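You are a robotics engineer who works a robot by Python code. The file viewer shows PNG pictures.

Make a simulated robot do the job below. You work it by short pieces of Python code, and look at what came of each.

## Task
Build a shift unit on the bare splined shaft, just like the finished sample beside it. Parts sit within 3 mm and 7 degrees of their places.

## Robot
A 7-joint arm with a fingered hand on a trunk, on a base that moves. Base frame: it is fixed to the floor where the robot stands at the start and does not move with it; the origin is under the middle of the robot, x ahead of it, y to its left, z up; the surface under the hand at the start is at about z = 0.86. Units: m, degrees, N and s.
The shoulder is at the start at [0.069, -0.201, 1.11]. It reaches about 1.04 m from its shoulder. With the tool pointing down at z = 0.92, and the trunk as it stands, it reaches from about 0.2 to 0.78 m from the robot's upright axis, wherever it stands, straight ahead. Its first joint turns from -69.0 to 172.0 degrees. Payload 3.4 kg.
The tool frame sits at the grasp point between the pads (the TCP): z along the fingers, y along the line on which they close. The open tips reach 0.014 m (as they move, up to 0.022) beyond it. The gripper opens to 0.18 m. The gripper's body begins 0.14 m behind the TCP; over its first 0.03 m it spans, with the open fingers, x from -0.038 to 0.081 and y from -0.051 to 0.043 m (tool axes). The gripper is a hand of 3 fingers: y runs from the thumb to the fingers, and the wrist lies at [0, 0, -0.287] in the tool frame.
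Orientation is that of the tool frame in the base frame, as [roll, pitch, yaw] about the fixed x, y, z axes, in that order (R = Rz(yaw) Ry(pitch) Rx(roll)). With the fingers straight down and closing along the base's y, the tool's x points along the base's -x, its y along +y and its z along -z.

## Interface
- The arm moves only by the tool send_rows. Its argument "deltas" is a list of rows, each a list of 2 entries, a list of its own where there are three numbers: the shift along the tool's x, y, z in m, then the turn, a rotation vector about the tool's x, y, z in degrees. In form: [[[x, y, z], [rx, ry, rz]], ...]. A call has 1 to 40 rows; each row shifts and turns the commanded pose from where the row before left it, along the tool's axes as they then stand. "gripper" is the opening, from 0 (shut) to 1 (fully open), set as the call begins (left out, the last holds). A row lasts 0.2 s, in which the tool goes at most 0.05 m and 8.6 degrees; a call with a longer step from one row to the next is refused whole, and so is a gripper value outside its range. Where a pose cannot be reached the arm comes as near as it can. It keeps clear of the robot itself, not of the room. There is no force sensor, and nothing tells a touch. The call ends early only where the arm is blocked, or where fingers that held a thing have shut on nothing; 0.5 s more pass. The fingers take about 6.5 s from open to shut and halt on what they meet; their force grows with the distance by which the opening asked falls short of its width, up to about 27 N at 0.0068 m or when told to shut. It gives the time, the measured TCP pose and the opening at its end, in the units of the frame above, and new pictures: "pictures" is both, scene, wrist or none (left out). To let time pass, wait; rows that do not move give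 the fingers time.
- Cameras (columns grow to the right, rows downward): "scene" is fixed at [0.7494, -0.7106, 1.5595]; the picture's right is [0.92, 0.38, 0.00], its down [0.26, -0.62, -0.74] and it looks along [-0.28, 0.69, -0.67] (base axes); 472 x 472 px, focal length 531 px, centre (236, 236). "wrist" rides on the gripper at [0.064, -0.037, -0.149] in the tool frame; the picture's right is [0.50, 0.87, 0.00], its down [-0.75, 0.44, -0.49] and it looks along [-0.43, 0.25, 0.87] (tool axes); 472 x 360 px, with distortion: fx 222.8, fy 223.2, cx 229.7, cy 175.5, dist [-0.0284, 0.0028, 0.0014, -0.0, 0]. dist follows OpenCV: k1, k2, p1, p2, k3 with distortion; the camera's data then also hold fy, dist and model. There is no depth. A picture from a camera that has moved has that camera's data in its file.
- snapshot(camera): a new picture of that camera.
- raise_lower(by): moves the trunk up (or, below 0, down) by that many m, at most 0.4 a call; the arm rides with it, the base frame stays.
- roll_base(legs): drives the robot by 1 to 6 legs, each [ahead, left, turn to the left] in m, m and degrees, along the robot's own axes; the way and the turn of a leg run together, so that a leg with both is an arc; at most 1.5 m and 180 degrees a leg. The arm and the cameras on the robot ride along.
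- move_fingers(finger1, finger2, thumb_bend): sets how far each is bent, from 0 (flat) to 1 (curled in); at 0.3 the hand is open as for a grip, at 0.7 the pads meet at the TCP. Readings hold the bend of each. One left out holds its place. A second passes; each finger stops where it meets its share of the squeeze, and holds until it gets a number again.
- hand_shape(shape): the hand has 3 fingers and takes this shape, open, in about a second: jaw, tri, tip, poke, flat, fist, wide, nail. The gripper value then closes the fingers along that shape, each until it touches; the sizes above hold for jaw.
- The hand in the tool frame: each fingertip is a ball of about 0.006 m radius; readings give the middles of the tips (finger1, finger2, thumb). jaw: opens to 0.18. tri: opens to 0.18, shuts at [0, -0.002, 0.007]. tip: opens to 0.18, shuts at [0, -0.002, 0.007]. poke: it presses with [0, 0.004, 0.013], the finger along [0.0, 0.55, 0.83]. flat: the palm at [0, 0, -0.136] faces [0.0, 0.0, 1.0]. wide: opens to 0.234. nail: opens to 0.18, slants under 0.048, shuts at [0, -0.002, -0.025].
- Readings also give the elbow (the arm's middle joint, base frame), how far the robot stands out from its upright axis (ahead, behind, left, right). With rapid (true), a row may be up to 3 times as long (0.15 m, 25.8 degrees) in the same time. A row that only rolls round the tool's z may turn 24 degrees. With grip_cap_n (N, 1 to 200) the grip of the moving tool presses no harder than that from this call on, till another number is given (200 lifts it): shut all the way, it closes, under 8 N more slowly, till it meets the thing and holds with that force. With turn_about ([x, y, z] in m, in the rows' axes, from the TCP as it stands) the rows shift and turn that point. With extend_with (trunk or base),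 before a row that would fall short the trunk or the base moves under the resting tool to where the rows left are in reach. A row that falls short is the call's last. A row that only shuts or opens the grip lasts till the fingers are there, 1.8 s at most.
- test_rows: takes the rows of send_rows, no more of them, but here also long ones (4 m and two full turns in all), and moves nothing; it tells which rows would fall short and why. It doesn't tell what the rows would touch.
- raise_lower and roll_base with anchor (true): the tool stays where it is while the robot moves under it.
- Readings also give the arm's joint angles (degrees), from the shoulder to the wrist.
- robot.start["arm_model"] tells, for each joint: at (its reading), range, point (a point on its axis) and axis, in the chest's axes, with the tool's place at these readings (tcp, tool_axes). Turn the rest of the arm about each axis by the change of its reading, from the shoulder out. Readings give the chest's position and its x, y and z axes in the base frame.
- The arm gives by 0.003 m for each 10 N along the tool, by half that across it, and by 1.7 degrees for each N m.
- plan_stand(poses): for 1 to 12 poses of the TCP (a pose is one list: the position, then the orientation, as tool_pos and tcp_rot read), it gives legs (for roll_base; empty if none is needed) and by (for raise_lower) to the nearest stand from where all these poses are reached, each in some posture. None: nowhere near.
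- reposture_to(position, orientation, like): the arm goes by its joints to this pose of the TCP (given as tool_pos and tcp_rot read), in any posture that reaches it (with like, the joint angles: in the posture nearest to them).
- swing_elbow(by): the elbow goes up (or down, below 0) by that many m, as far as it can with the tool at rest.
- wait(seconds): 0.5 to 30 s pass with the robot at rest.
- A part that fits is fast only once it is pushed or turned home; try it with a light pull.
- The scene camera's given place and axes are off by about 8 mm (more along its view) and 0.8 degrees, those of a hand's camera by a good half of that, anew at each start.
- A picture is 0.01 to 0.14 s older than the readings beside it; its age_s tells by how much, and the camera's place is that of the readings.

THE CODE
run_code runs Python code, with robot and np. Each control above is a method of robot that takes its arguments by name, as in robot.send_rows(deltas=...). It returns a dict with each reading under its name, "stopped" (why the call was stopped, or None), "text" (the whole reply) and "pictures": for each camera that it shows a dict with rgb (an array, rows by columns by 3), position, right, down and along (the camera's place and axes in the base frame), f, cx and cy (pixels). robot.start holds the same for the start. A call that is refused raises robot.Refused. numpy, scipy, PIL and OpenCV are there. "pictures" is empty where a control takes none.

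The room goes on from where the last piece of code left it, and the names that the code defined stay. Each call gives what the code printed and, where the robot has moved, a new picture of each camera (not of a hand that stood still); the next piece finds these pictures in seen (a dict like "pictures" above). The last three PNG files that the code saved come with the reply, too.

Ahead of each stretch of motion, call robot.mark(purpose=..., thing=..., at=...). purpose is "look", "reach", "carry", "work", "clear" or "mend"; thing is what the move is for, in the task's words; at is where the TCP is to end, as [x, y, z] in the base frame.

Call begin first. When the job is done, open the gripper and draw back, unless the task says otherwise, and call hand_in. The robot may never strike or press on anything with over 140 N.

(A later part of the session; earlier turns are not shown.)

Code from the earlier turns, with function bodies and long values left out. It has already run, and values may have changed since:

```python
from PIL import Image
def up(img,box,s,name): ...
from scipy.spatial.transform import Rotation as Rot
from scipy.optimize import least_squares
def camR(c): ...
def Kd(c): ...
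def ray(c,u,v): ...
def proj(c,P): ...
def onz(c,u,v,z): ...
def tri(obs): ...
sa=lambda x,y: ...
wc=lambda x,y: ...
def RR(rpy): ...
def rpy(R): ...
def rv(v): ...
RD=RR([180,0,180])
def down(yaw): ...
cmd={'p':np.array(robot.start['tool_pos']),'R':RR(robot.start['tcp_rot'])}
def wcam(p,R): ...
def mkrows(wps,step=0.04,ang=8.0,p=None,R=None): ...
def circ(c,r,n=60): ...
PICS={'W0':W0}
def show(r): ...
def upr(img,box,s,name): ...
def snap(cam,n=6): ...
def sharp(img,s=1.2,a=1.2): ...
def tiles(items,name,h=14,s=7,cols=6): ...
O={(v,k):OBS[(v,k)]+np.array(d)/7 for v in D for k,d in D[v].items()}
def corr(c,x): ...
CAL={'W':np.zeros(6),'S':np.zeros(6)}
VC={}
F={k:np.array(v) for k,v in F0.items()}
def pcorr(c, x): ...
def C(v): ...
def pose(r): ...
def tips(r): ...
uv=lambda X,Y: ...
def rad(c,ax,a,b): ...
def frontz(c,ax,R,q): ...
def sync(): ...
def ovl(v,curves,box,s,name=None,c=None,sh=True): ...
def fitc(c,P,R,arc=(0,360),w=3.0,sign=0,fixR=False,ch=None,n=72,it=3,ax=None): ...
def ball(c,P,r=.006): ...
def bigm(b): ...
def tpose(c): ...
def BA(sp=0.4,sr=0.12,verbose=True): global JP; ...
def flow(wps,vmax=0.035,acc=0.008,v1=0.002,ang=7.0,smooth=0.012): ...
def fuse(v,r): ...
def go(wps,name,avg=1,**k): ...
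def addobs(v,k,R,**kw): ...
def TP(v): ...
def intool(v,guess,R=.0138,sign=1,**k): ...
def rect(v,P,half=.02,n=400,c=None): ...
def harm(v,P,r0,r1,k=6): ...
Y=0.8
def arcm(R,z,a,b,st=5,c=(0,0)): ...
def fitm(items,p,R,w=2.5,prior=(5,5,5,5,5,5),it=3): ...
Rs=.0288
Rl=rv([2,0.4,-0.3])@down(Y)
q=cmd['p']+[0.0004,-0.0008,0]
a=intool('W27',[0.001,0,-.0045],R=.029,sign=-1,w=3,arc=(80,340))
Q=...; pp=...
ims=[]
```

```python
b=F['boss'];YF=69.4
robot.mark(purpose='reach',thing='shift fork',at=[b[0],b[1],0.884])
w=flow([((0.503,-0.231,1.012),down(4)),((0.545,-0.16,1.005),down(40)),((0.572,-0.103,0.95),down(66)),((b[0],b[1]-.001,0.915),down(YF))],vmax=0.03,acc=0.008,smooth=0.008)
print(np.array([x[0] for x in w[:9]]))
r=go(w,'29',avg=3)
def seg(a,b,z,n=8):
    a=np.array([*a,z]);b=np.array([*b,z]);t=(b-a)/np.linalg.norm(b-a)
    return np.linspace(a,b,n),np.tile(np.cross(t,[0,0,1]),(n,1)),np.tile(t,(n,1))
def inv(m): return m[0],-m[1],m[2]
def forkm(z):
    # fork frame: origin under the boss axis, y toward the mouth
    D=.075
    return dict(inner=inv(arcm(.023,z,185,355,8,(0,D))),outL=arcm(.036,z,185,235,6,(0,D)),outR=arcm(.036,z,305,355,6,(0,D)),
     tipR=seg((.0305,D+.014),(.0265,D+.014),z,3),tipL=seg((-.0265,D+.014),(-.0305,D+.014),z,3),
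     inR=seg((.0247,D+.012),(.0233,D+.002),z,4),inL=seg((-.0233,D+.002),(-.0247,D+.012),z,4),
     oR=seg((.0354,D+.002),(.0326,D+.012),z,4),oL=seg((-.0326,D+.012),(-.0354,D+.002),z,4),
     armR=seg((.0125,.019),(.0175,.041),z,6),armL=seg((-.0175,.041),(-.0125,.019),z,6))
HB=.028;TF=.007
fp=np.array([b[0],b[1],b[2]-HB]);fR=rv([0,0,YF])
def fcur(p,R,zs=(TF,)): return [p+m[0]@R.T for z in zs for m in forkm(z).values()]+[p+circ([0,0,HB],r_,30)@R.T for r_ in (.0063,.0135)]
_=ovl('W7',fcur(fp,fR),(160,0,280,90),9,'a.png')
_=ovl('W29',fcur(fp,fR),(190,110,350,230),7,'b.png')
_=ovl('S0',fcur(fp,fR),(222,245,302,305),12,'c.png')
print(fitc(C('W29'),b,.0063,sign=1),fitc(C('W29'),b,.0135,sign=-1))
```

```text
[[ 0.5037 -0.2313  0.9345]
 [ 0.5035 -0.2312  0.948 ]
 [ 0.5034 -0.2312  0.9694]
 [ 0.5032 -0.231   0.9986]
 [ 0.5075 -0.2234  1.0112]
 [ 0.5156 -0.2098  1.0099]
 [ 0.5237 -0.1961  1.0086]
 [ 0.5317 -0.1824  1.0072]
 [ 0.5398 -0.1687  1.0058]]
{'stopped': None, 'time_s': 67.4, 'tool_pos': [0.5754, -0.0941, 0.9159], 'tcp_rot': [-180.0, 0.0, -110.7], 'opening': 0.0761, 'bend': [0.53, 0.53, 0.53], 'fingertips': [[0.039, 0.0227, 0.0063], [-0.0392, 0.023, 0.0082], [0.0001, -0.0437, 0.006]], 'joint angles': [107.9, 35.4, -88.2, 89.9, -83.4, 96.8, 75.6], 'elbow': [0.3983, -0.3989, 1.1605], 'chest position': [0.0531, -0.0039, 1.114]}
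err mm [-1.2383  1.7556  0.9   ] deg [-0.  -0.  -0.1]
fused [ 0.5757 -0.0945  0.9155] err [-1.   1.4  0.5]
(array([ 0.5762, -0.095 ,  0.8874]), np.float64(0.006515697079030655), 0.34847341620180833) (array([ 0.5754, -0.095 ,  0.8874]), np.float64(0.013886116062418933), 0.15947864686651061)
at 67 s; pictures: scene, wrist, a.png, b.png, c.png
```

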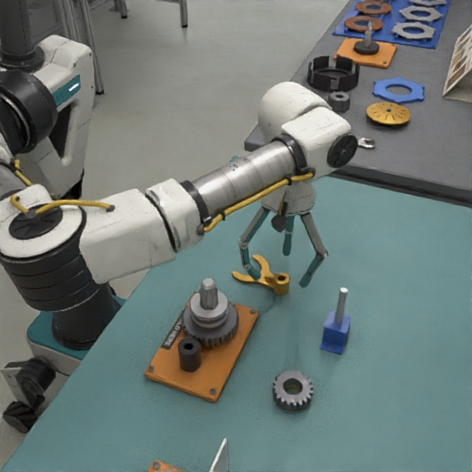

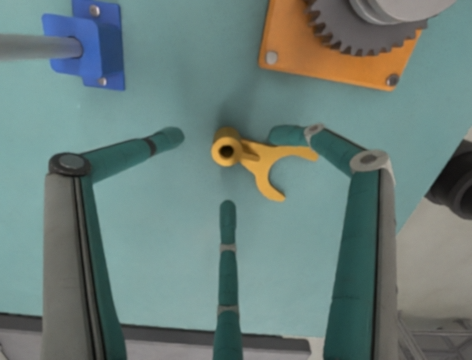

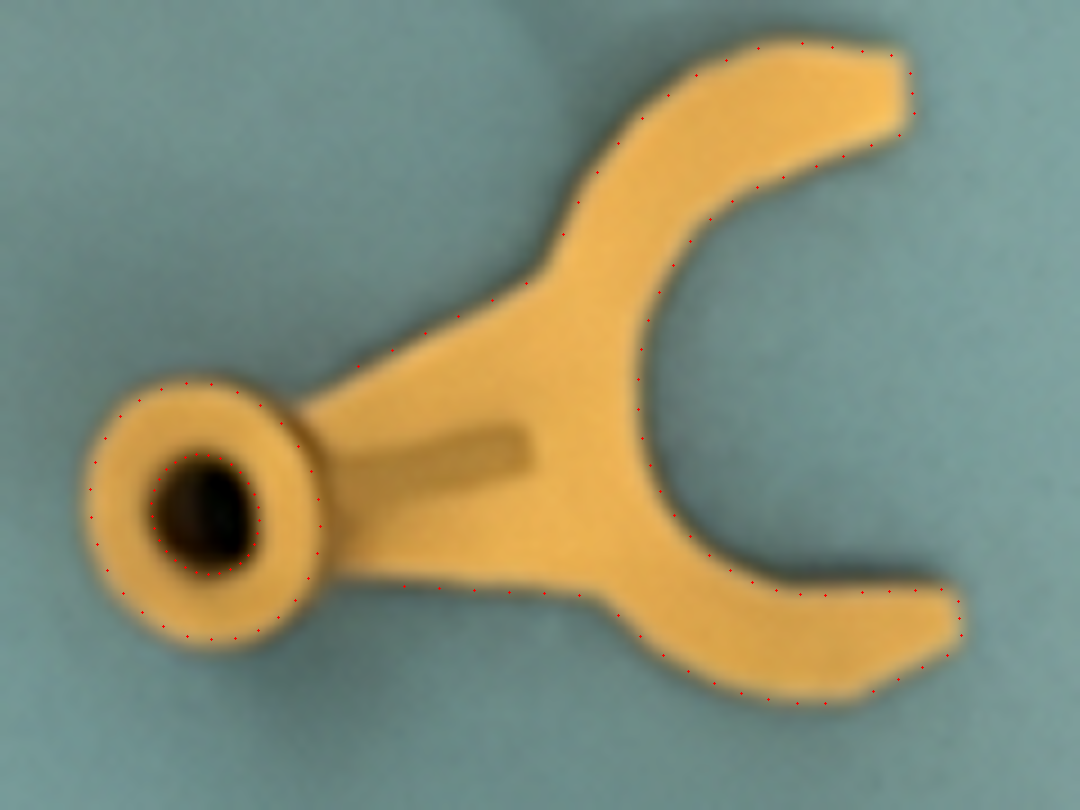

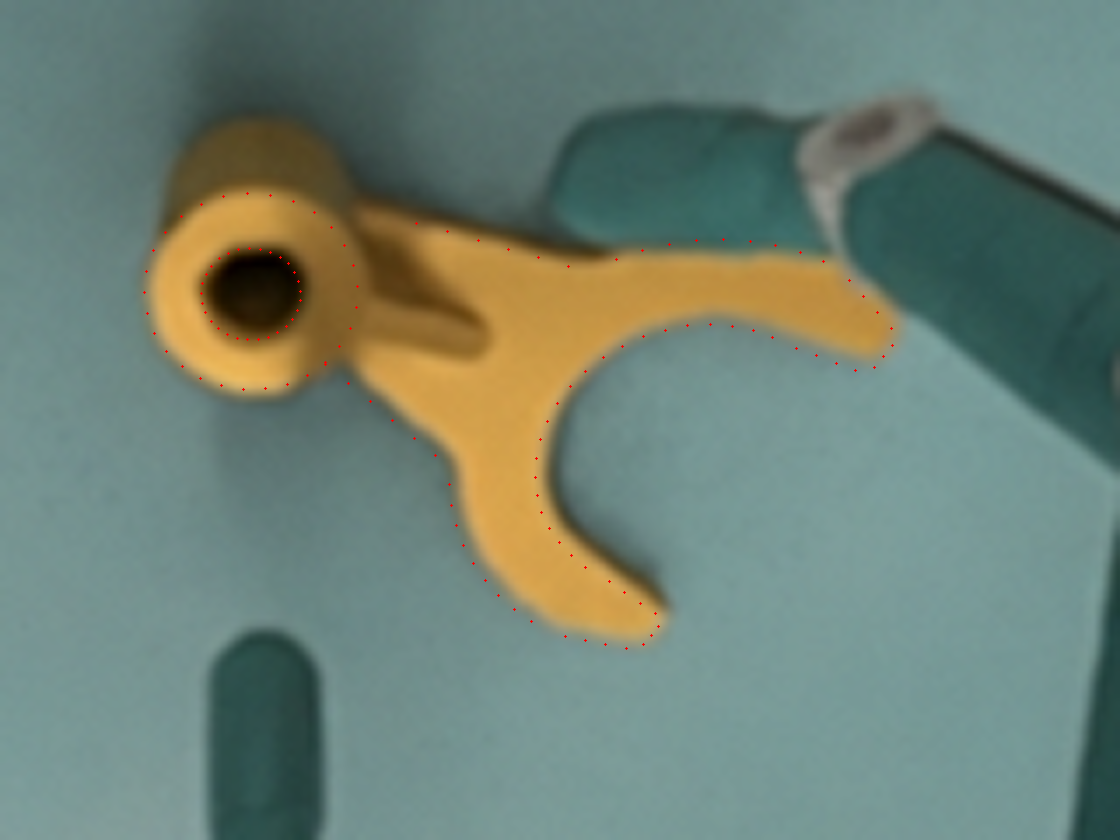

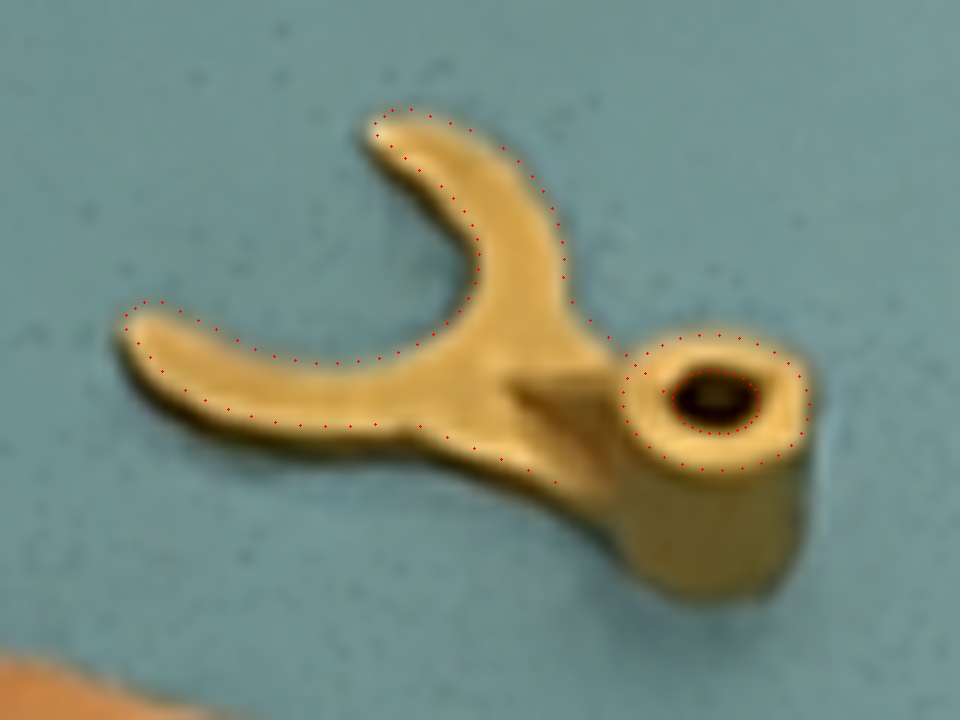

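```python
HB=.030;TF=.007
addobs('W29','boss',.0138,sign=-1,arc=(200,480));
for k in ('s3','s4'):addobs('W29',k,.0045,sign=1,ch=[1,0,-1])
BA(sp=0.5,sr=0.1,verbose=False);print(F['boss'],VC['W29'],TP('W29')[0])
fm=forkm(TF);YC=[1,.3,-.8]
it=[(v,fm[k],-1,YC) for v in ('W7','S0') for k in fm]+[('W29',fm[k],-1,YC) for k in ('inner','outL','tipL','inL','oL','armL','armR','inR','tipR')]
fp,fR=fitm(it,F['boss']-[0,0,HB],fR,prior=(5,5,5,.01,.01,5));print(fp,rpy(fR))
b=F['boss'];d=np.array([b[0],b[1]-.0007,0.8835])-TP('W29')[0];print(d)
r=go(flow([(cmd['p']+d,down(YF))],vmax=0.007,acc=0.004),'30',gripper=0.22,avg=2)
print(intool('W30',[0,0,-.0045],R=.0138,sign=-1,arc=(200,480)))
r=go([],'31',hold=1,gripper=0.0,avg=4)
print(intool('W31',[0,0,-.0045],R=.0063,sign=1))
Image.fromarray(np.vstack([ovl(v,fcur(fp,fR),(170,120,350,245),5) for v in ('W30','W31')])).save('a.png')
_=ovl('S31',fcur(fp,fR),(222,225,322,305),10,'c.png')
```

```text
W29 boss [-1.2 -0.1] 13.9 0.13
W29 s3 [-0.4 -0. ] 4.9 0.17
W29 s4 [0.4 0.4] 4.8 0.12
W [ 3.057  -1.9318 -8.2095 -0.1677 -0.0086  0.5442] [0.3198 0.345  0.4339 0.072  0.0704 0.0619] 
S [-0.6779 -0.2342 -3.3181  0.0767 -0.0954  0.4268] [1.3176 1.3042 0.9216 0.0937 0.0896 0.0733] [ 76.4763 -78.3108   7.3621  92.3191 -29.7878   6.3868]
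rms 0.1955927107941707
[ 0.5762 -0.0951  0.8879] [ 0.47   -0.0212  0.3947 -0.025   0.0359 -0.0082] [ 0.5761 -0.0945  0.9159]
x [-0.03  0.2  -0.01 -0.   -0.    0.42] sd [0.18 0.32 0.26 0.01 0.01 0.26] res [(0.11, 0.27), (-0.08, 0.2), (-0.25, 0.08), (0.3, 0.08), (0.56, 0.1), (0.23, 0.19), (-0.01, 0.07), (-0.0, 0.0), (0.2, 0.07), (0.37, 0.28), (0.5, 0.18), (-0.07, 0.22), (-0.05, 0.11), (-0.14, 0.2), (0.04, 0.18), (0.13, 0.05), (-0.02, 0.08), (0.07, 0.08), (-0.25, 0.27), (-0.23, 0.19), (0.0, 0.12), (-0.09, 0.17), (-0.35, 0.34), (1.11, 0.39), (-0.0, 0.21), (0.59, 0.19), (-0.59, 0.43), (0.04, 0.24), (0.5, 0.18), (-0.1, 0.23), (-0.22, 0.13)]
[ 0.5762 -0.0949  0.8579] [-0.      0.     69.8245]
[ 0.0001 -0.0013 -0.0324]
{'stopped': None, 'time_s': 69.3, 'tool_pos': [0.576, -0.0958, 0.8842], 'tcp_rot': [-180.0, 0.0, -110.7], 'opening': 0.04, 'bend': [0.61, 0.61, 0.61], 'fingertips': [[0.0222, 0.0126, 0.0087], [-0.0231, 0.0132, 0.0064], [0.0006, -0.0258, 0.0077]], 'joint angles': [105.3, 35.9, -89.2, 90.9, -85.4, 94.3, 75.8], 'elbow': [0.3966, -0.4006, 1.1459], 'chest position': [0.0531, -0.0039, 1.114]}
err mm [-0.7149  1.3635  1.5984] deg [-0.  -0.  -0.1]
fused [ 0.5755 -0.0955  0.8838] err [-1.2  1.6  1.2]
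(array([-0.65, -0.12, -4.5 ]), np.float64(13.87), 0.23, array([226.07, 170.68]), array([ 0.5759, -0.095 ,  0.8883]))
{'stopped': None, 'time_s': 70.7, 'tool_pos': [0.5762, -0.0958, 0.884], 'tcp_rot': [-180.0, 0.0, -110.7], 'opening': 0.0236, 'bend': [0.66, 0.65, 0.64], 'fingertips': [[0.0128, 0.0082, 0.0069], [-0.0147, 0.0099, 0.0071], [-0.0008, -0.0164, 0.0062]], 'joint angles': [105.3, 35.9, -89.2, 90.8, -85.4, 94.3, 75.8], 'elbow': [0.3966, -0.4006, 1.1459], 'chest position': [0.0532, -0.0039, 1.114]}
err mm [-0.5149  1.3635  1.3984] deg [-0.  -0.  -0.1]
fused [ 0.5758 -0.0956  0.8835] err [-0.9  1.6  0.9]
(array([-2.56,  0.24, -4.5 ]), np.float64(6.87), 0.44, array([225.27, 172.79]), array([ 0.5765, -0.0931,  0.888 ]))
at 71 s; pictures: scene, wrist, a.png, c.png
```

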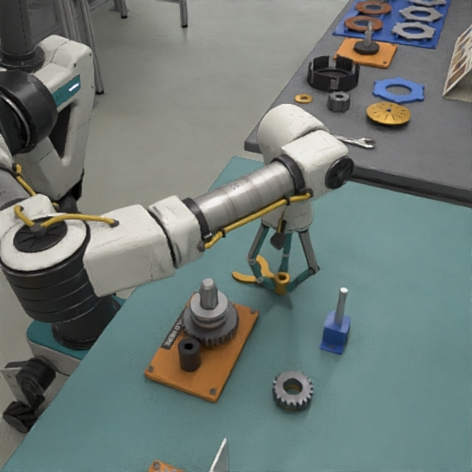

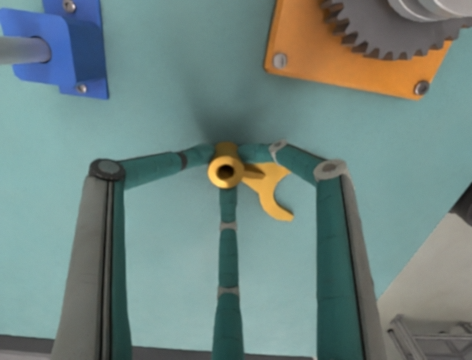

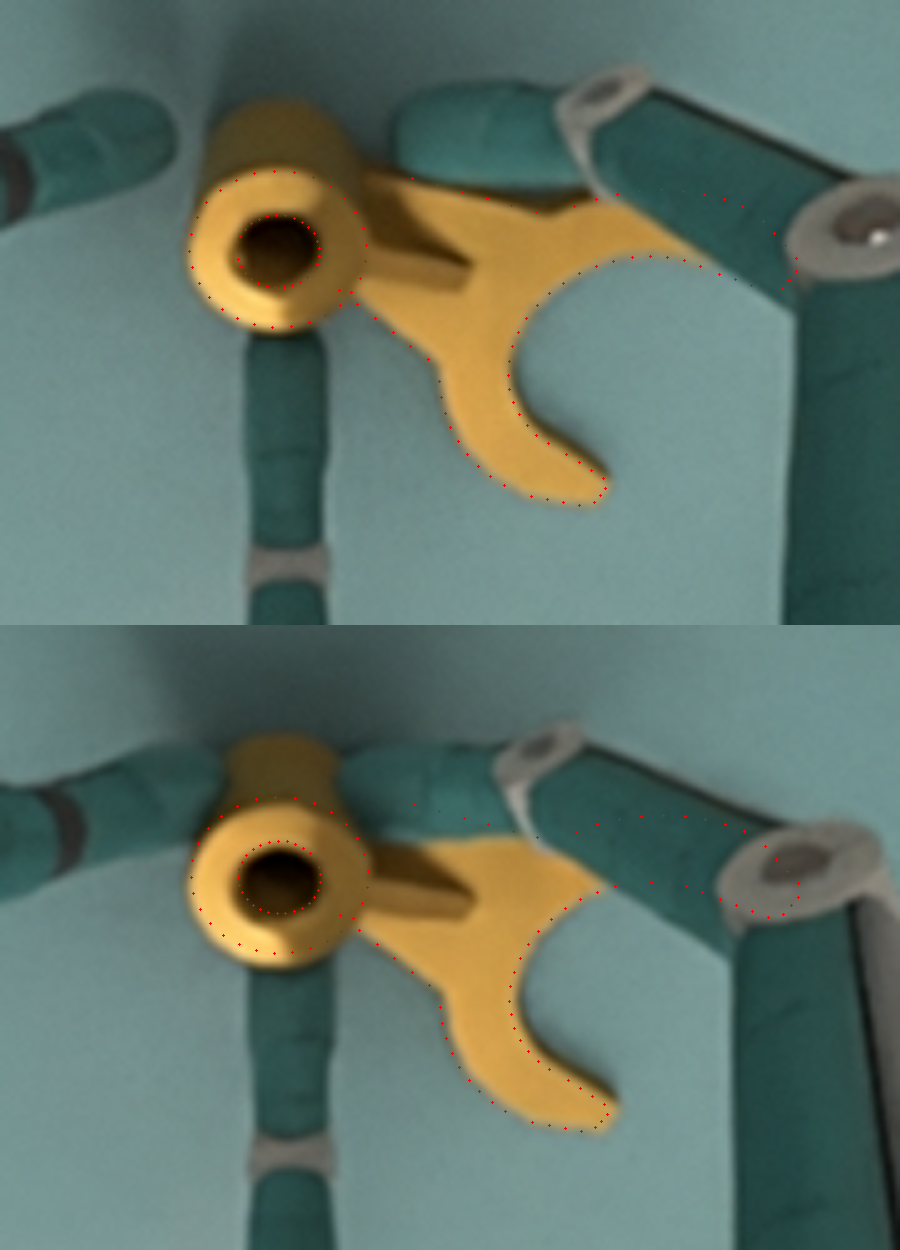

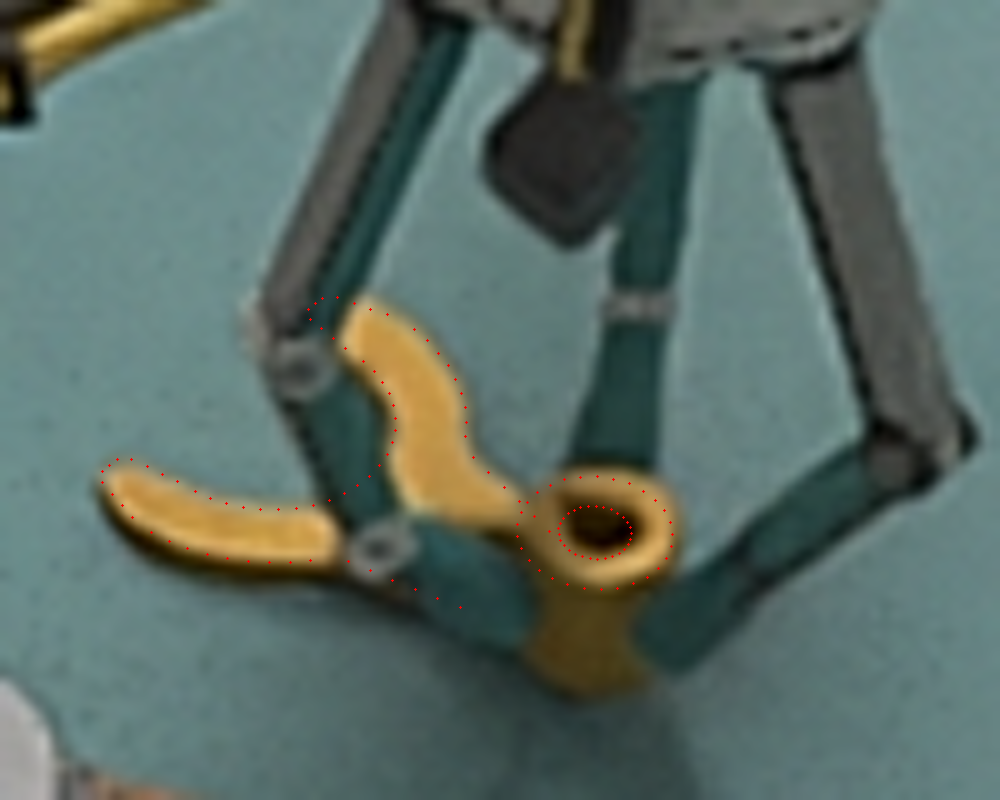

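```python
def sub(m,sl): return tuple(a[sl] for a in m)
def fitfork(n,p0,R0,skeys,prior=(4,4,4,4,4,5),wkeys=('outL','tipL','oL','armL'),w=2.5):
    it=[('W'+n,fm[k],-1,YC) for k in wkeys]+[('W'+n,sub(fm['inner'],slice(5,15)),-1,YC),('W'+n,arcm(.0138,HB,130,410,10),-1,YC)]
    it+=[('S'+n,k if not isinstance(k,str) else fm[k],-1,YC) for k in skeys]
    p,R=fitm(it,p0,R0,prior=prior,w=w);tp,tR=TP('W'+n)
    print(n,'boss bottom',p,'mouth',p+R@[0,.075,0],'rpy',rpy(R).round(2),'| in tool',(tR.T@(p-tp)*1e3).round(2),Rot.from_matrix((tR@RD.T).T@R).as_rotvec(degrees=True).round(2))
    return p,R
sk=['outL','oL','inL','tipL','outR','armR',arcm(.0138,HB,150,400,15)]
p31,R31=fitfork('31',fp,fR,sk)
tp,tR=TP('W31');fin=(tR.T@(p31-tp),tR.T@R31)
robot.mark(purpose='carry',thing='shift fork',at=[0.502,-0.305,0.947])
r=go(flow([(cmd['p']+[0.001,-0.002,.025],down(YF-2))],vmax=0.007,acc=0.003),'32',avg=4)
tp,tR=TP('W32');p0_,R0_=tp+tR@fin[0],tR@fin[1]
_=ovl('W32',fcur(p0_,R0_),(170,120,350,245),6,'a.png')
_=ovl('S32',fcur(p0_,R0_),(222,215,322,295),10,'c.png')
```

```text
x [-0.31  2.85 -0.63  1.11 -0.02  1.67] sd [0.24 0.76 0.94 0.79 0.49 0.4 ] res [(0.71, 0.8), (-0.86, 0.61), (0.18, 0.86), (0.47, 0.61), (0.05, 0.3), (-0.13, 0.18), (-0.15, 0.22), (-0.24, 0.19), (0.23, 0.19), (0.72, 0.09), (0.02, 0.19), (0.01, 0.29), (0.03, 0.19)]
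31 boss bottom [ 0.5759 -0.0921  0.8573] mouth [ 0.5048 -0.0683  0.8577] rpy [ 0.34 -1.05 71.49] | in tool [-3.3   1.14 26.26] [ 0.36 -1.08  2.17]
{'stopped': None, 'time_s': 72.3, 'tool_pos': [0.5766, -0.0992, 0.9086], 'tcp_rot': [-179.9, 0.1, -112.3], 'opening': 0.0241, 'bend': [0.66, 0.65, 0.64], 'fingertips': [[0.0128, 0.0082, 0.0069], [-0.0147, 0.0099, 0.0071], [-0.0008, -0.0164, 0.0062]], 'joint angles': [107.1, 36.1, -88.1, 90.2, -84.0, 96.3, 76.9], 'elbow': [0.3945, -0.4013, 1.1571], 'chest position': [0.0533, -0.0039, 1.114]}
err mm [-1.1149 -0.0365  0.9984] deg [ 0.0542 -0.1306  0.2999]
fused [ 0.5765 -0.0985  0.908 ] err [-1.2  0.7  0.4]
at 72 s; pictures: scene, wrist, a.png, c.png
```

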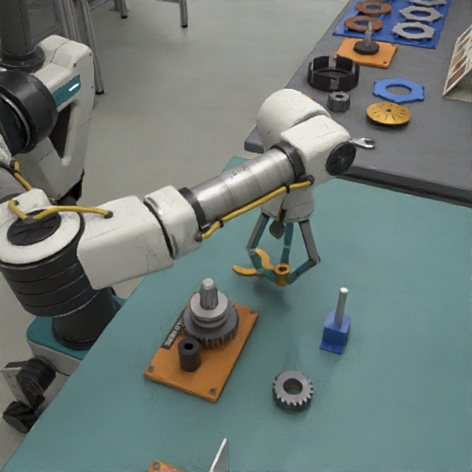

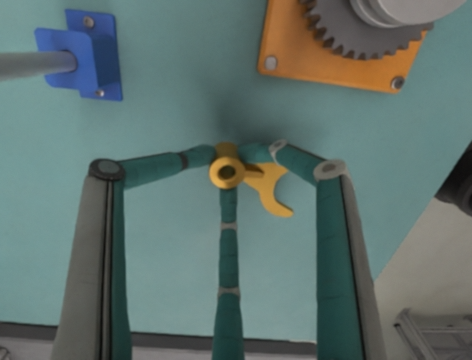

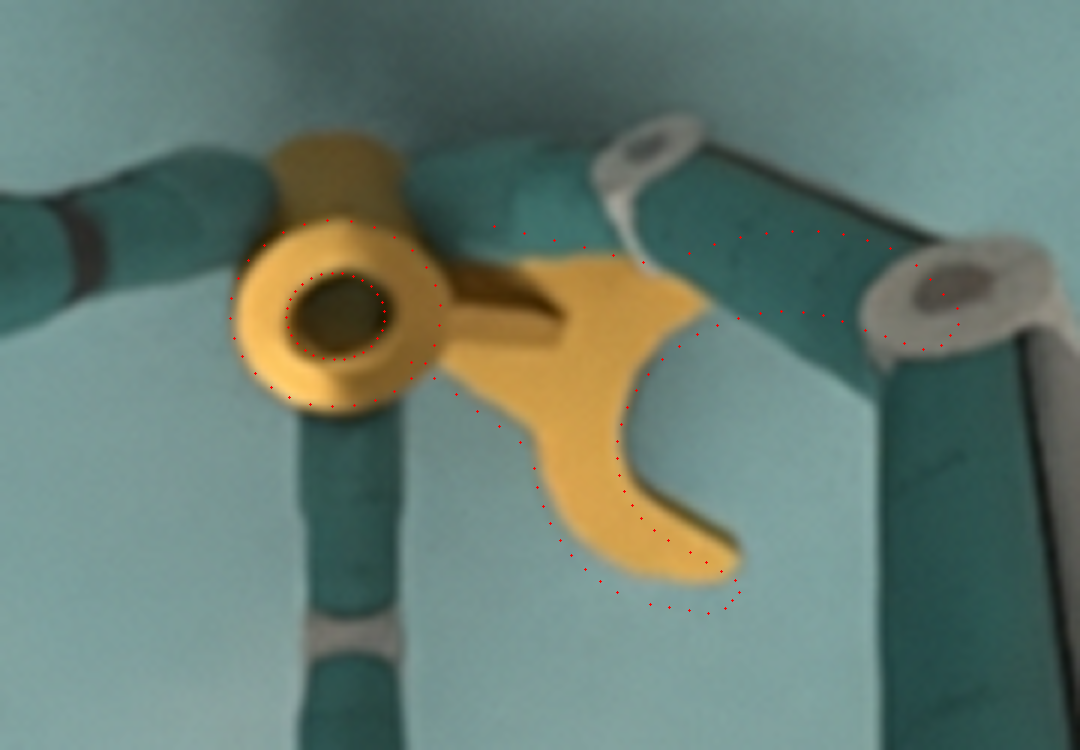

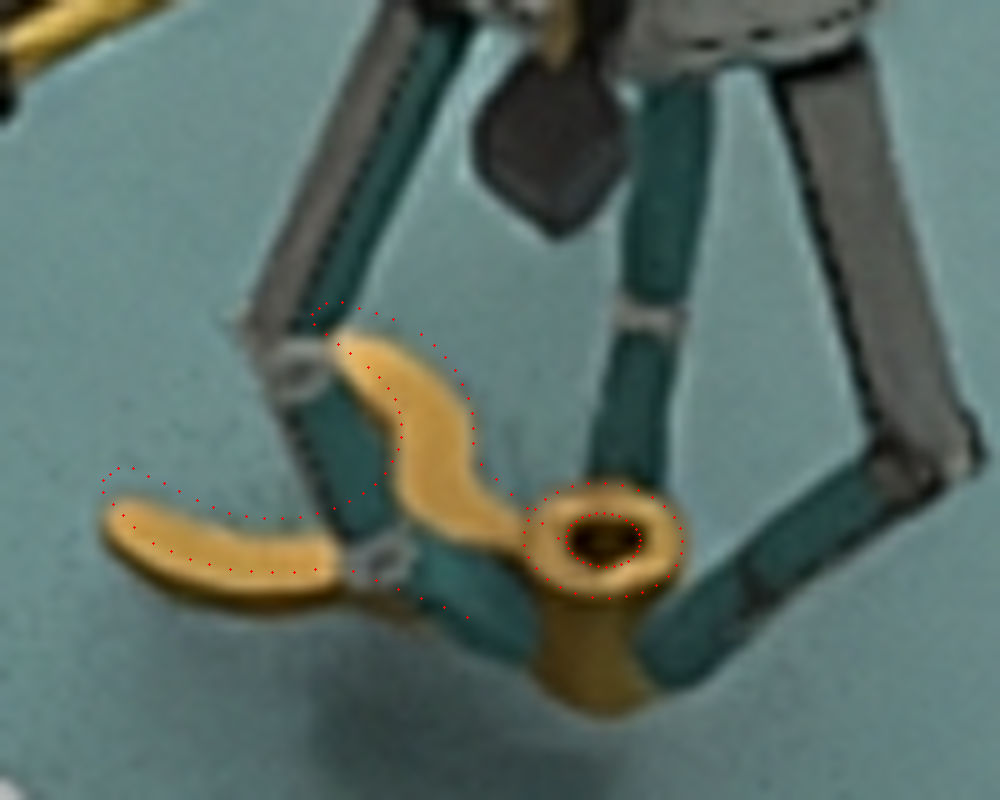

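```python
def fitfork(n,p0,R0,skeys,prior=(4,4,4,4,4,5),w=2.5,wkeys=('outR','tipR','oR','armR','inR')):
    it=[('W'+n,fm[k],-1,YC) for k in wkeys]+[('W'+n,sub(fm['inner'],slice(8,22)),-1,YC),('W'+n,arcm(.0138,HB,150,410,10),-1,YC),('W'+n,arcm(.0138,0,185,235,10),1,[1,1,1])]
    it+=[('S'+n,k if not isinstance(k,str) else fm[k],-1,YC) for k in skeys]
    p,R=fitm(it,p0,R0,prior=prior,w=w,it=4);tp,tR=TP('W'+n)
    print(n,'boss bottom',p,'mouth',p+R@[0,.075,0],'rpy',rpy(R).round(2),'| in tool',(tR.T@(p-tp)*1e3).round(2),Rot.from_matrix((tR@RD.T).T@R).as_rotvec(degrees=True).round(2))
    return p,R
sk=[sub(fm['outL'],slice(0,6)),'oL','inL','tipL','outR','armR',arcm(.0138,HB,150,400,15),sub(fm['inner'],slice(0,5))]
p30,R30=fitfork('30',fp,fR,['outR','armR','oR',arcm(.0138,HB,150,400,15)])
p31,R31=fitfork('31',p31,R31,sk)
p32,R32=fitfork('32',p0_,rv([0,0,3])@R0_,sk,w=4)
r=go([],'33',hold=4,avg=4)
p33,R33=fitfork('33',p32,R32,sk)
_=ovl('W33',fcur(p33,R33),(170,120,350,245),6,'a.png')
_=ovl('S33',fcur(p33,R33),(222,215,322,295),10,'c.png')
```

```text
x [ 0.06 -1.68  2.3  -0.87 -0.06 -0.04] sd [0.27 0.75 1.15 0.63 0.64 0.32] res [(0.07, 0.14), (-0.06, 0.05), (-0.26, 0.15), (0.24, 0.15), (-0.06, 0.25), (0.02, 0.26), (0.08, 0.27), (-0.68, 0.62), (-0.37, 0.21), (-0.2, 0.16), (-0.47, 0.15), (-0.28, 0.28)]
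30 boss bottom [ 0.5763 -0.0966  0.8602] mouth [ 0.5059 -0.0707  0.8597] rpy [-0.35  0.79 69.78] | in tool [ 0.72 -1.03 23.57] [-0.33  0.75  0.44]
x [ 0.62 -3.89  4.67 -1.81 -1.   -0.45] sd [0.25 0.7  1.14 0.43 0.52 0.26] res [(0.04, 0.1), (-0.18, 0.13), (-0.3, 0.1), (0.21, 0.13), (0.06, 0.11), (-0.03, 0.15), (0.06, 0.24), (-0.78, 0.41), (-0.1, 0.11), (-0.02, 0.18), (0.11, 0.19), (0.82, 0.06), (-0.29, 0.12), (-0.11, 0.18), (-0.21, 0.41), (-0.19, 0.09)]
31 boss bottom [ 0.5765 -0.096   0.8619] mouth [ 0.5056 -0.0716  0.8604] rpy [-1.19  0.34 71.05] | in tool [ 0.11 -0.82 21.59] [-1.19  0.29  1.73]
x [ 0.55 -0.71  0.23 -1.75 -2.93 -1.6 ] sd [0.21 0.47 0.77 0.43 0.41 0.23] res [(-0.0, 0.09), (0.32, 0.15), (0.04, 0.2), (0.45, 0.2), (0.18, 0.13), (-0.19, 0.14), (-0.15, 0.17), (0.15, 0.2), (-0.01, 0.15), (0.06, 0.09), (0.08, 0.21), (0.79, 0.03), (-0.34, 0.26), (0.01, 0.18), (-0.03, 0.13), (-0.31, 0.16)]
32 boss bottom [ 0.5773 -0.0957  0.8819] mouth [ 0.5064 -0.0716  0.878 ] rpy [-3.03 -0.45 71.26] | in tool [-2.86  0.36 26.03] [-2.97 -0.42  3.61]
{'stopped': None, 'time_s': 73.4, 'tool_pos': [0.5767, -0.0992, 0.9087], 'tcp_rot': [-179.9, 0.1, -112.3], 'opening': 0.0241, 'bend': [0.66, 0.65, 0.64], 'fingertips': [[0.0128, 0.0082, 0.0069], [-0.0147, 0.0099, 0.0071], [-0.0008, -0.0164, 0.0062]], 'joint angles': [107.1, 36.1, -88.1, 90.1, -84.1, 96.3, 76.9], 'elbow': [0.3945, -0.4013, 1.1571], 'chest position': [0.0533, -0.004, 1.114]}
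err mm [-1.0149 -0.0365  1.0984] deg [ 0.0542 -0.1306  0.2999]
fused [ 0.5766 -0.0985  0.9081] err [-1.1  0.7  0.4]
x [ 0.14 -0.09  0.37  0.21 -0.13  0.01] sd [0.21 0.48 0.76 0.42 0.4  0.24] res [(-0.01, 0.1), (0.27, 0.14), (0.07, 0.19), (0.46, 0.23), (0.2, 0.18), (-0.22, 0.16), (-0.14, 0.18), (0.22, 0.25), (-0.0, 0.13), (0.16, 0.13), (0.05, 0.11), (0.67, 0.05), (-0.38, 0.28), (-0.06, 0.15), (-0.07, 0.27), (-0.24, 0.1)]
33 boss bottom [ 0.5775 -0.0958  0.8823] mouth [ 0.5065 -0.0717  0.8783] rpy [-3.09 -0.69 71.27] | in tool [-2.78  0.24 25.75] [-3.01 -0.67  3.61]
at 73 s; pictures: scene, wrist, a.png, c.png
```

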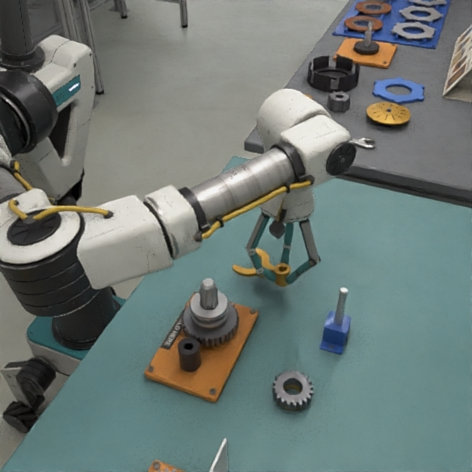

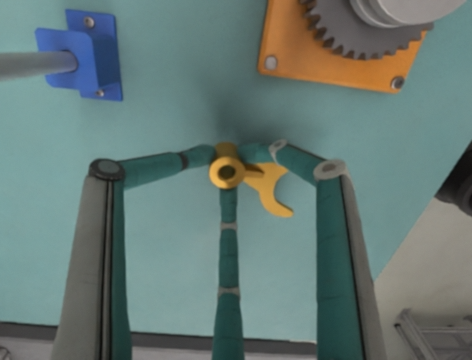

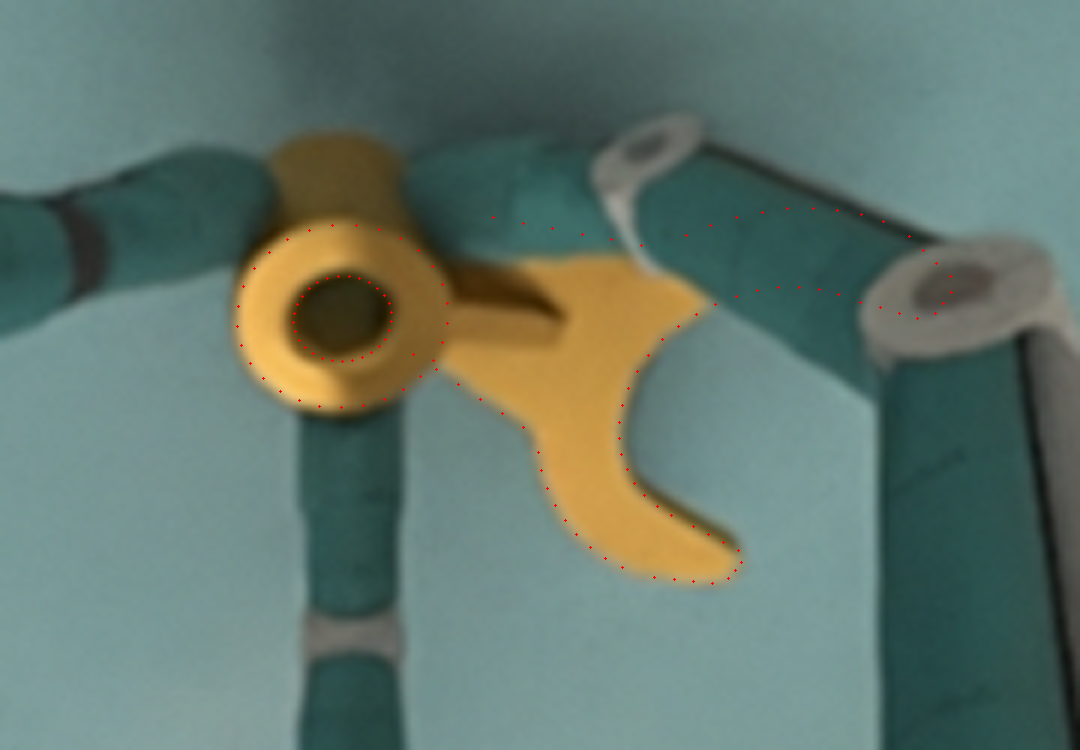

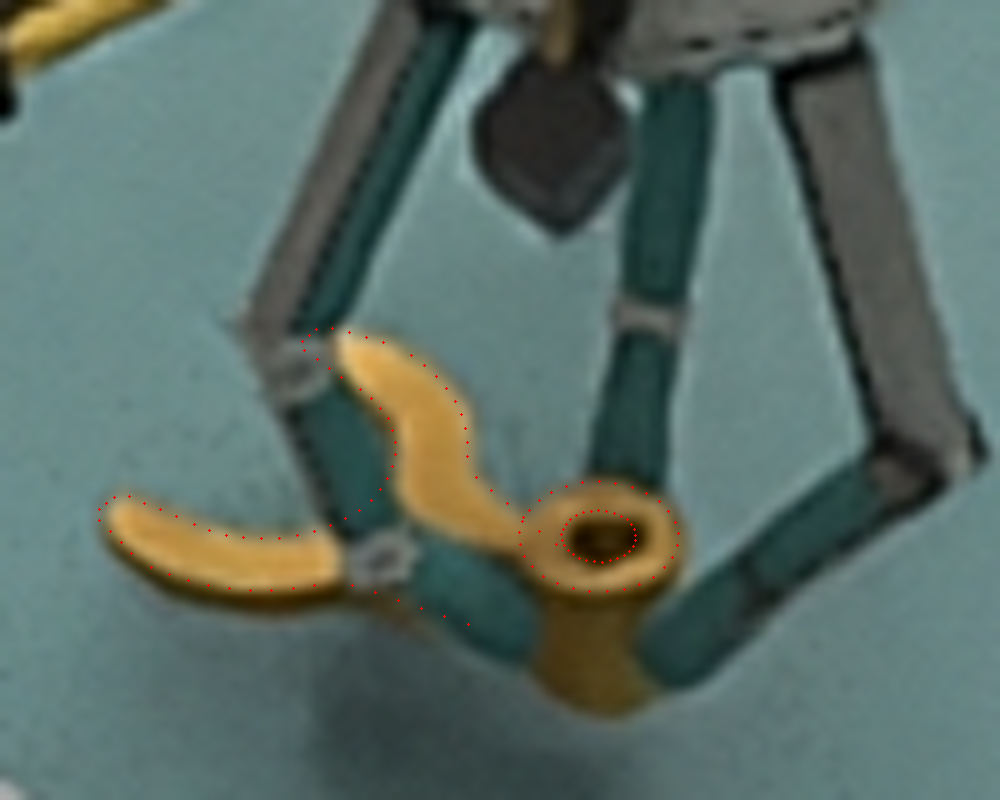

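```python
tp,tR=TP('W33');fin=(tR.T@(p33-tp),tR.T@R33)
def forkto(p,R=np.eye(3)):
    Q=R@fin[1].T;return np.array(p)-Q@fin[0],Q
Z=lambda a:rv([0,0,a])
w=flow([forkto((.583,-.108,.925),Z(62)),forkto((.603,-.19,.95),Z(25)),forkto((.598,-.29,.95),Z(3)),forkto((.565,-.352,.948)),forkto((.515,-.355,.94)),forkto((.5022,-.351,.928))],vmax=0.02,acc=0.004,v1=.001,ang=6,smooth=.012)
print(len(w),robot.test_rows(deltas=mkrows(w)[0])['text'])
r=go(w,'34',avg=4)
tp,tR=TP('W34');p0_,R0_=tp+tR@fin[0],tR@fin[1]
def slv(zt=.9358): return [circ([.5019,-.2301,z],.029,40) for z in (zt,zt-.006,zt-.017)]
_=ovl('W34',fcur(p0_,R0_)+[circ(F[k],.0045,12) for k in ('s1','s2','s3','s4')]+[circ(F['shaft'],.0081,20),circ(F['small'],.014,20)],(170,70,400,270),5,'a.png')
_=ovl('S34',fcur(p0_,R0_),(135,270,255,385),9,'c.png')
```

```text
26 every row is in reach
fingertips at the last pose, as now bent (base frame): [[0.487, -0.342, 0.947], [0.515, -0.341, 0.947], [0.499, -0.366, 0.947]]
{'stopped': None, 'time_s': 79.0, 'tool_pos': [0.4992, -0.3489, 0.9544], 'tcp_rot': [176.9, -0.8, 176.7], 'opening': 0.0234, 'bend': [0.67, 0.65, 0.64], 'fingertips': [[0.013, 0.0074, 0.007], [-0.0148, 0.0088, 0.0063], [0.0003, -0.0163, 0.0064]], 'joint angles': [113.7, 71.5, -88.1, 99.7, -80.0, 103.4, 123.3], 'elbow': [0.2163, -0.5562, 1.1529], 'chest position': [0.0522, -0.0072, 1.1133]}
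err mm [-0.4674  3.5284  0.6646] deg [0.118  0.027  0.2917]
fused [ 0.4996 -0.3491  0.9548] err [-0.   3.3  1.1]
at 79 s; pictures: scene, wrist, a.png, c.png
```

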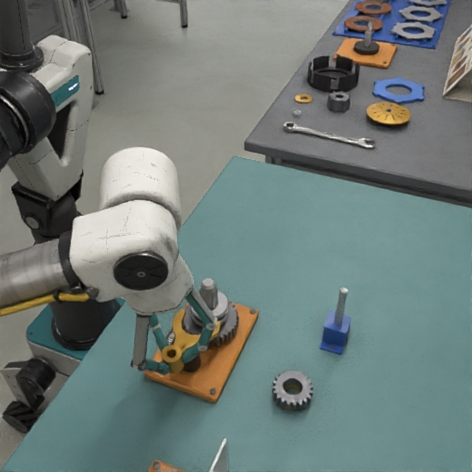

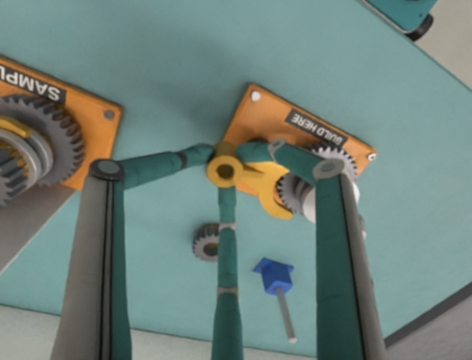

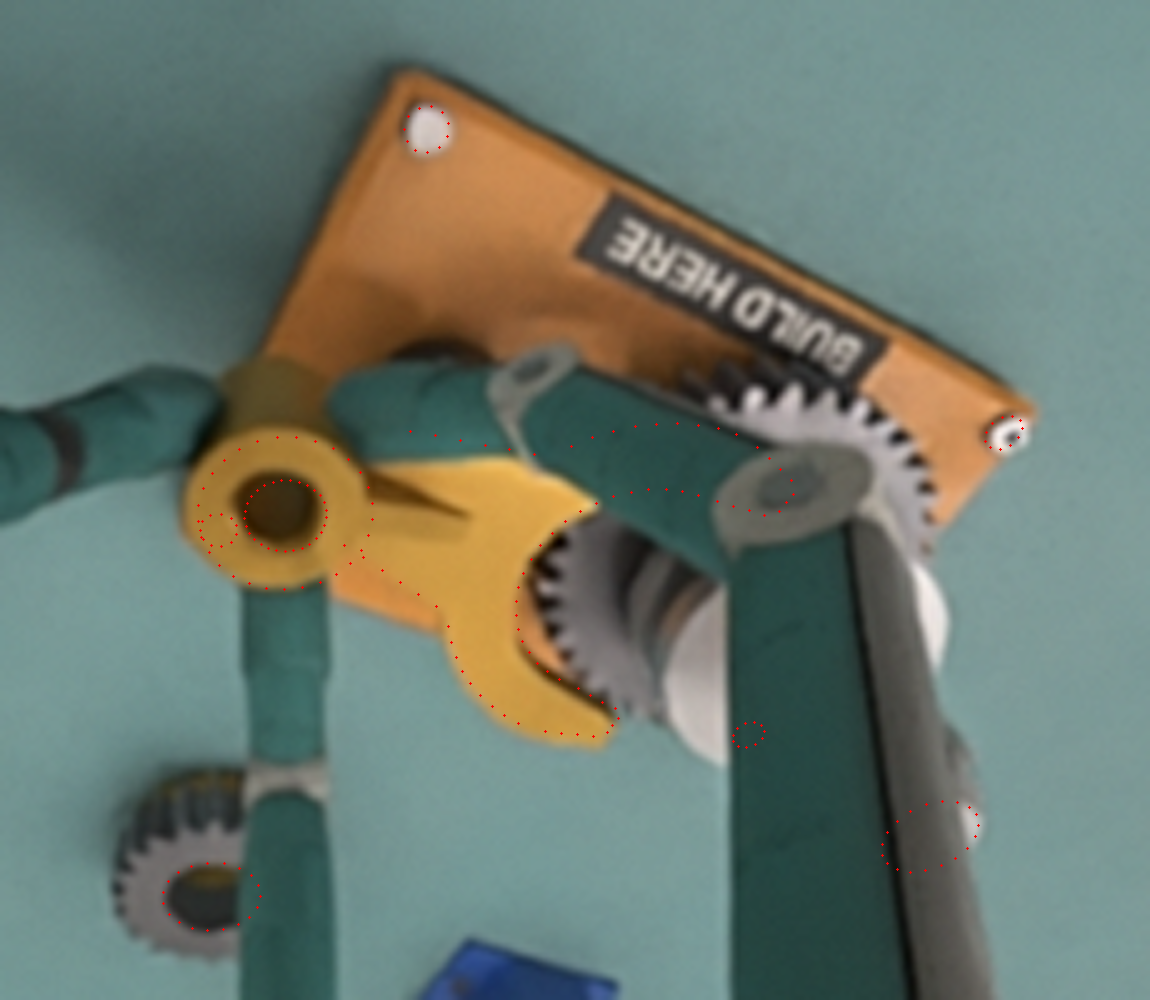

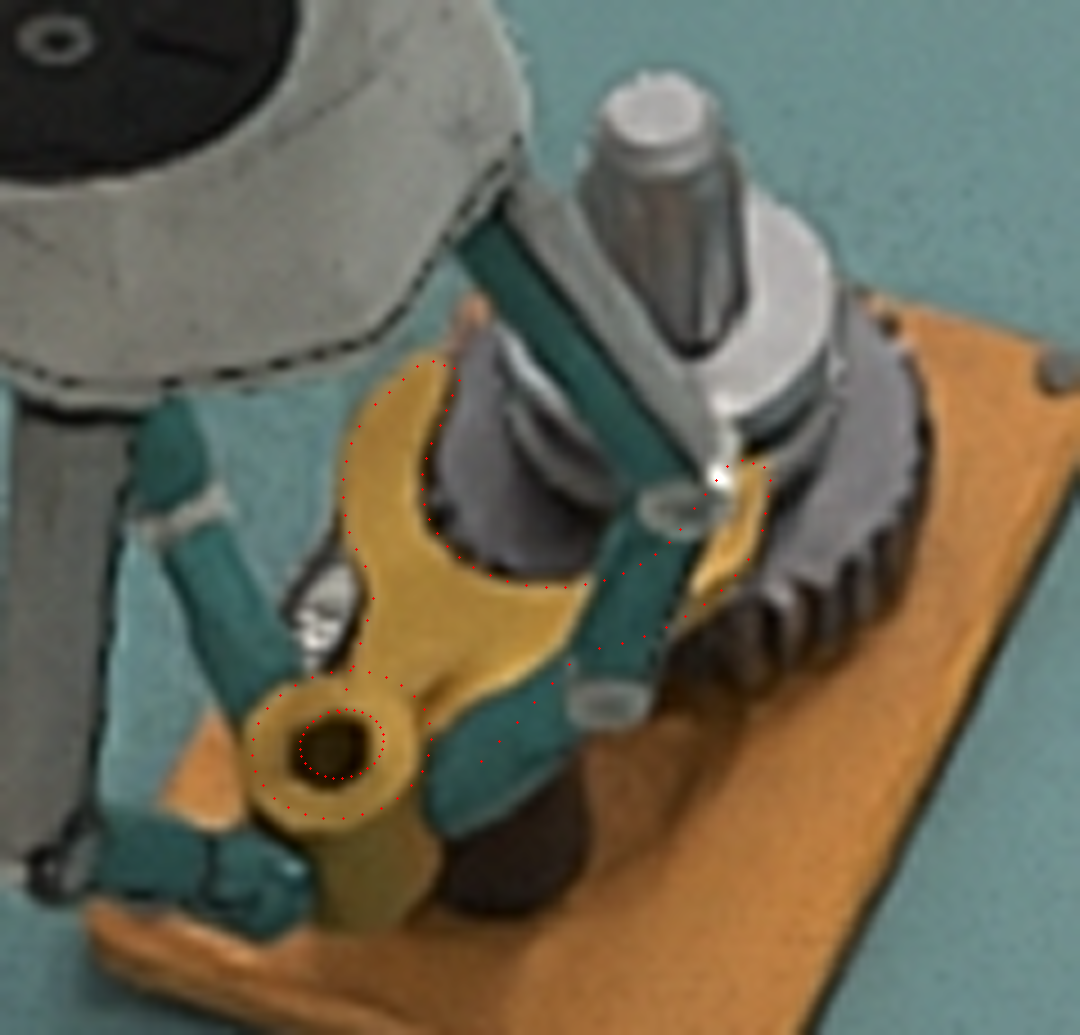

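```python
def locate(v,keys):
    for k in keys:
        if k[0] in 'st' and k[1:].isdigit():addobs(v,k,.0046,sign=1,ch=[1,0,-1])
        elif k=='rod':addobs(v,k,.005,sign=-1,ch=[1,0,0])
        elif k=='socket':addobs(v,k,.0065,sign=1)
        elif k=='shaft':addobs(v,k,.0081,sign=-1)
        elif k=='small':addobs(v,k,.0138,sign=1)
    ob=[(k,uv) for (vv,k),uv in O.items() if vv==v]
    f=lambda x:np.concatenate([(proj(corr(pcorr(PICS[v],x),CAL['W']),F[k])[0]-uv)/.3 for k,uv in ob]+[x/([.5]*3+[.1]*3)])
    s=least_squares(f,np.zeros(6),loss='soft_l1',f_scale=2);VC[v]=s.x;print('loc',s.x.round(2),s.fun[:-6].round(1),TP(v)[0])
locate('W34',['s1','s4','t4','rod'])
def fitfork(n,p0,R0,wk,sk,prior=(4,4,4,4,4,5),w=2.5):
    it=[(v+n,k if not isinstance(k,str) else fm[k],-1,YC) for v,ks in (('W',wk),('S',sk)) for k in ks]
    p,R=fitm(it,p0,R0,prior=prior,w=w,it=4);tp,tR=TP('W'+n)
    print(n,'boss bottom',p,'mouth',p+R@[0,.075,0],'tips',p+R@[-.028,.089,0],p+R@[.028,.089,0],'rpy',rpy(R).round(2),'| in tool',(tR.T@(p-tp)*1e3).round(2),Rot.from_matrix((tR@RD.T).T@R).as_rotvec(degrees=True).round(2))
    return p,R
hole=inv(arcm(.0066,HB,0,345,15))
wk=['outR','tipR','oR','inR',sub(fm['inner'],slice(8,16)),arcm(.0140,HB,250,290,10),arcm(.0140,HB,130,170,10),arcm(.0140,HB,-20,50,10),hole]
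sk=['outL','oL','inL','tipL','armL','oR',sub(fm['outR'],slice(4,9)),sub(fm['inner'],slice(0,13)),arcm(.0140,HB,150,250,15),hole]
PICS['S34']=snap('scene',3)
p34,R34=fitfork('34',p0_,R0_,wk,sk)
_=ovl('W34',fcur(p34,R34)+slv(),(195,130,365,235),7,'a.png')
_=ovl('S34',fcur(p34,R34),(135,280,245,380),9,'b.png')
_=ovl('S29',slv(),(175,275,245,345),14,'c.png')
```

```text
W34 s1 [-0.1  0.1] 5.1 0.18
W34 s4 [-0.2  0. ] 4.6 0.08
W34 t4 [0.4 0.6] 4.9 0.17
W34 rod [0.1 0.4] 6.2 0.37
loc [-0.09 -0.26  0.13 -0.02  0.01 -0.05] [ 0.   0.7  0.   0.4 -0.6 -1.   0.4 -0.3] [ 0.4995 -0.3494  0.9549]
x [-0.81 -1.05  0.48  2.02  0.01 -0.75] sd [0.31 0.18 0.28 0.24 0.56 0.25] res [(-0.04, 0.14), (0.18, 0.05), (-0.12, 0.16), (0.05, 0.15), (-0.32, 0.25), (-0.07, 0.04), (0.27, 0.15), (-0.18, 0.16), (0.05, 0.47), (-0.01, 0.25), (-0.14, 0.05), (0.44, 0.17), (0.28, 0.2), (0.05, 0.22), (-0.21, 0.18), (-0.36, 0.54), (0.15, 0.13), (0.11, 0.41), (-0.11, 0.22)]
34 boss bottom [ 0.5013 -0.3487  0.9295] mouth [ 0.502  -0.2737  0.9323] tips [ 0.4741 -0.2595  0.9329] [ 0.5301 -0.26    0.9328] rpy [ 2.14  0.03 -0.5 ] | in tool [-2.11 -0.55 25.37] [-0.96 -0.63  2.93]
at 79 s; pictures: a.png, b.png, c.png
```

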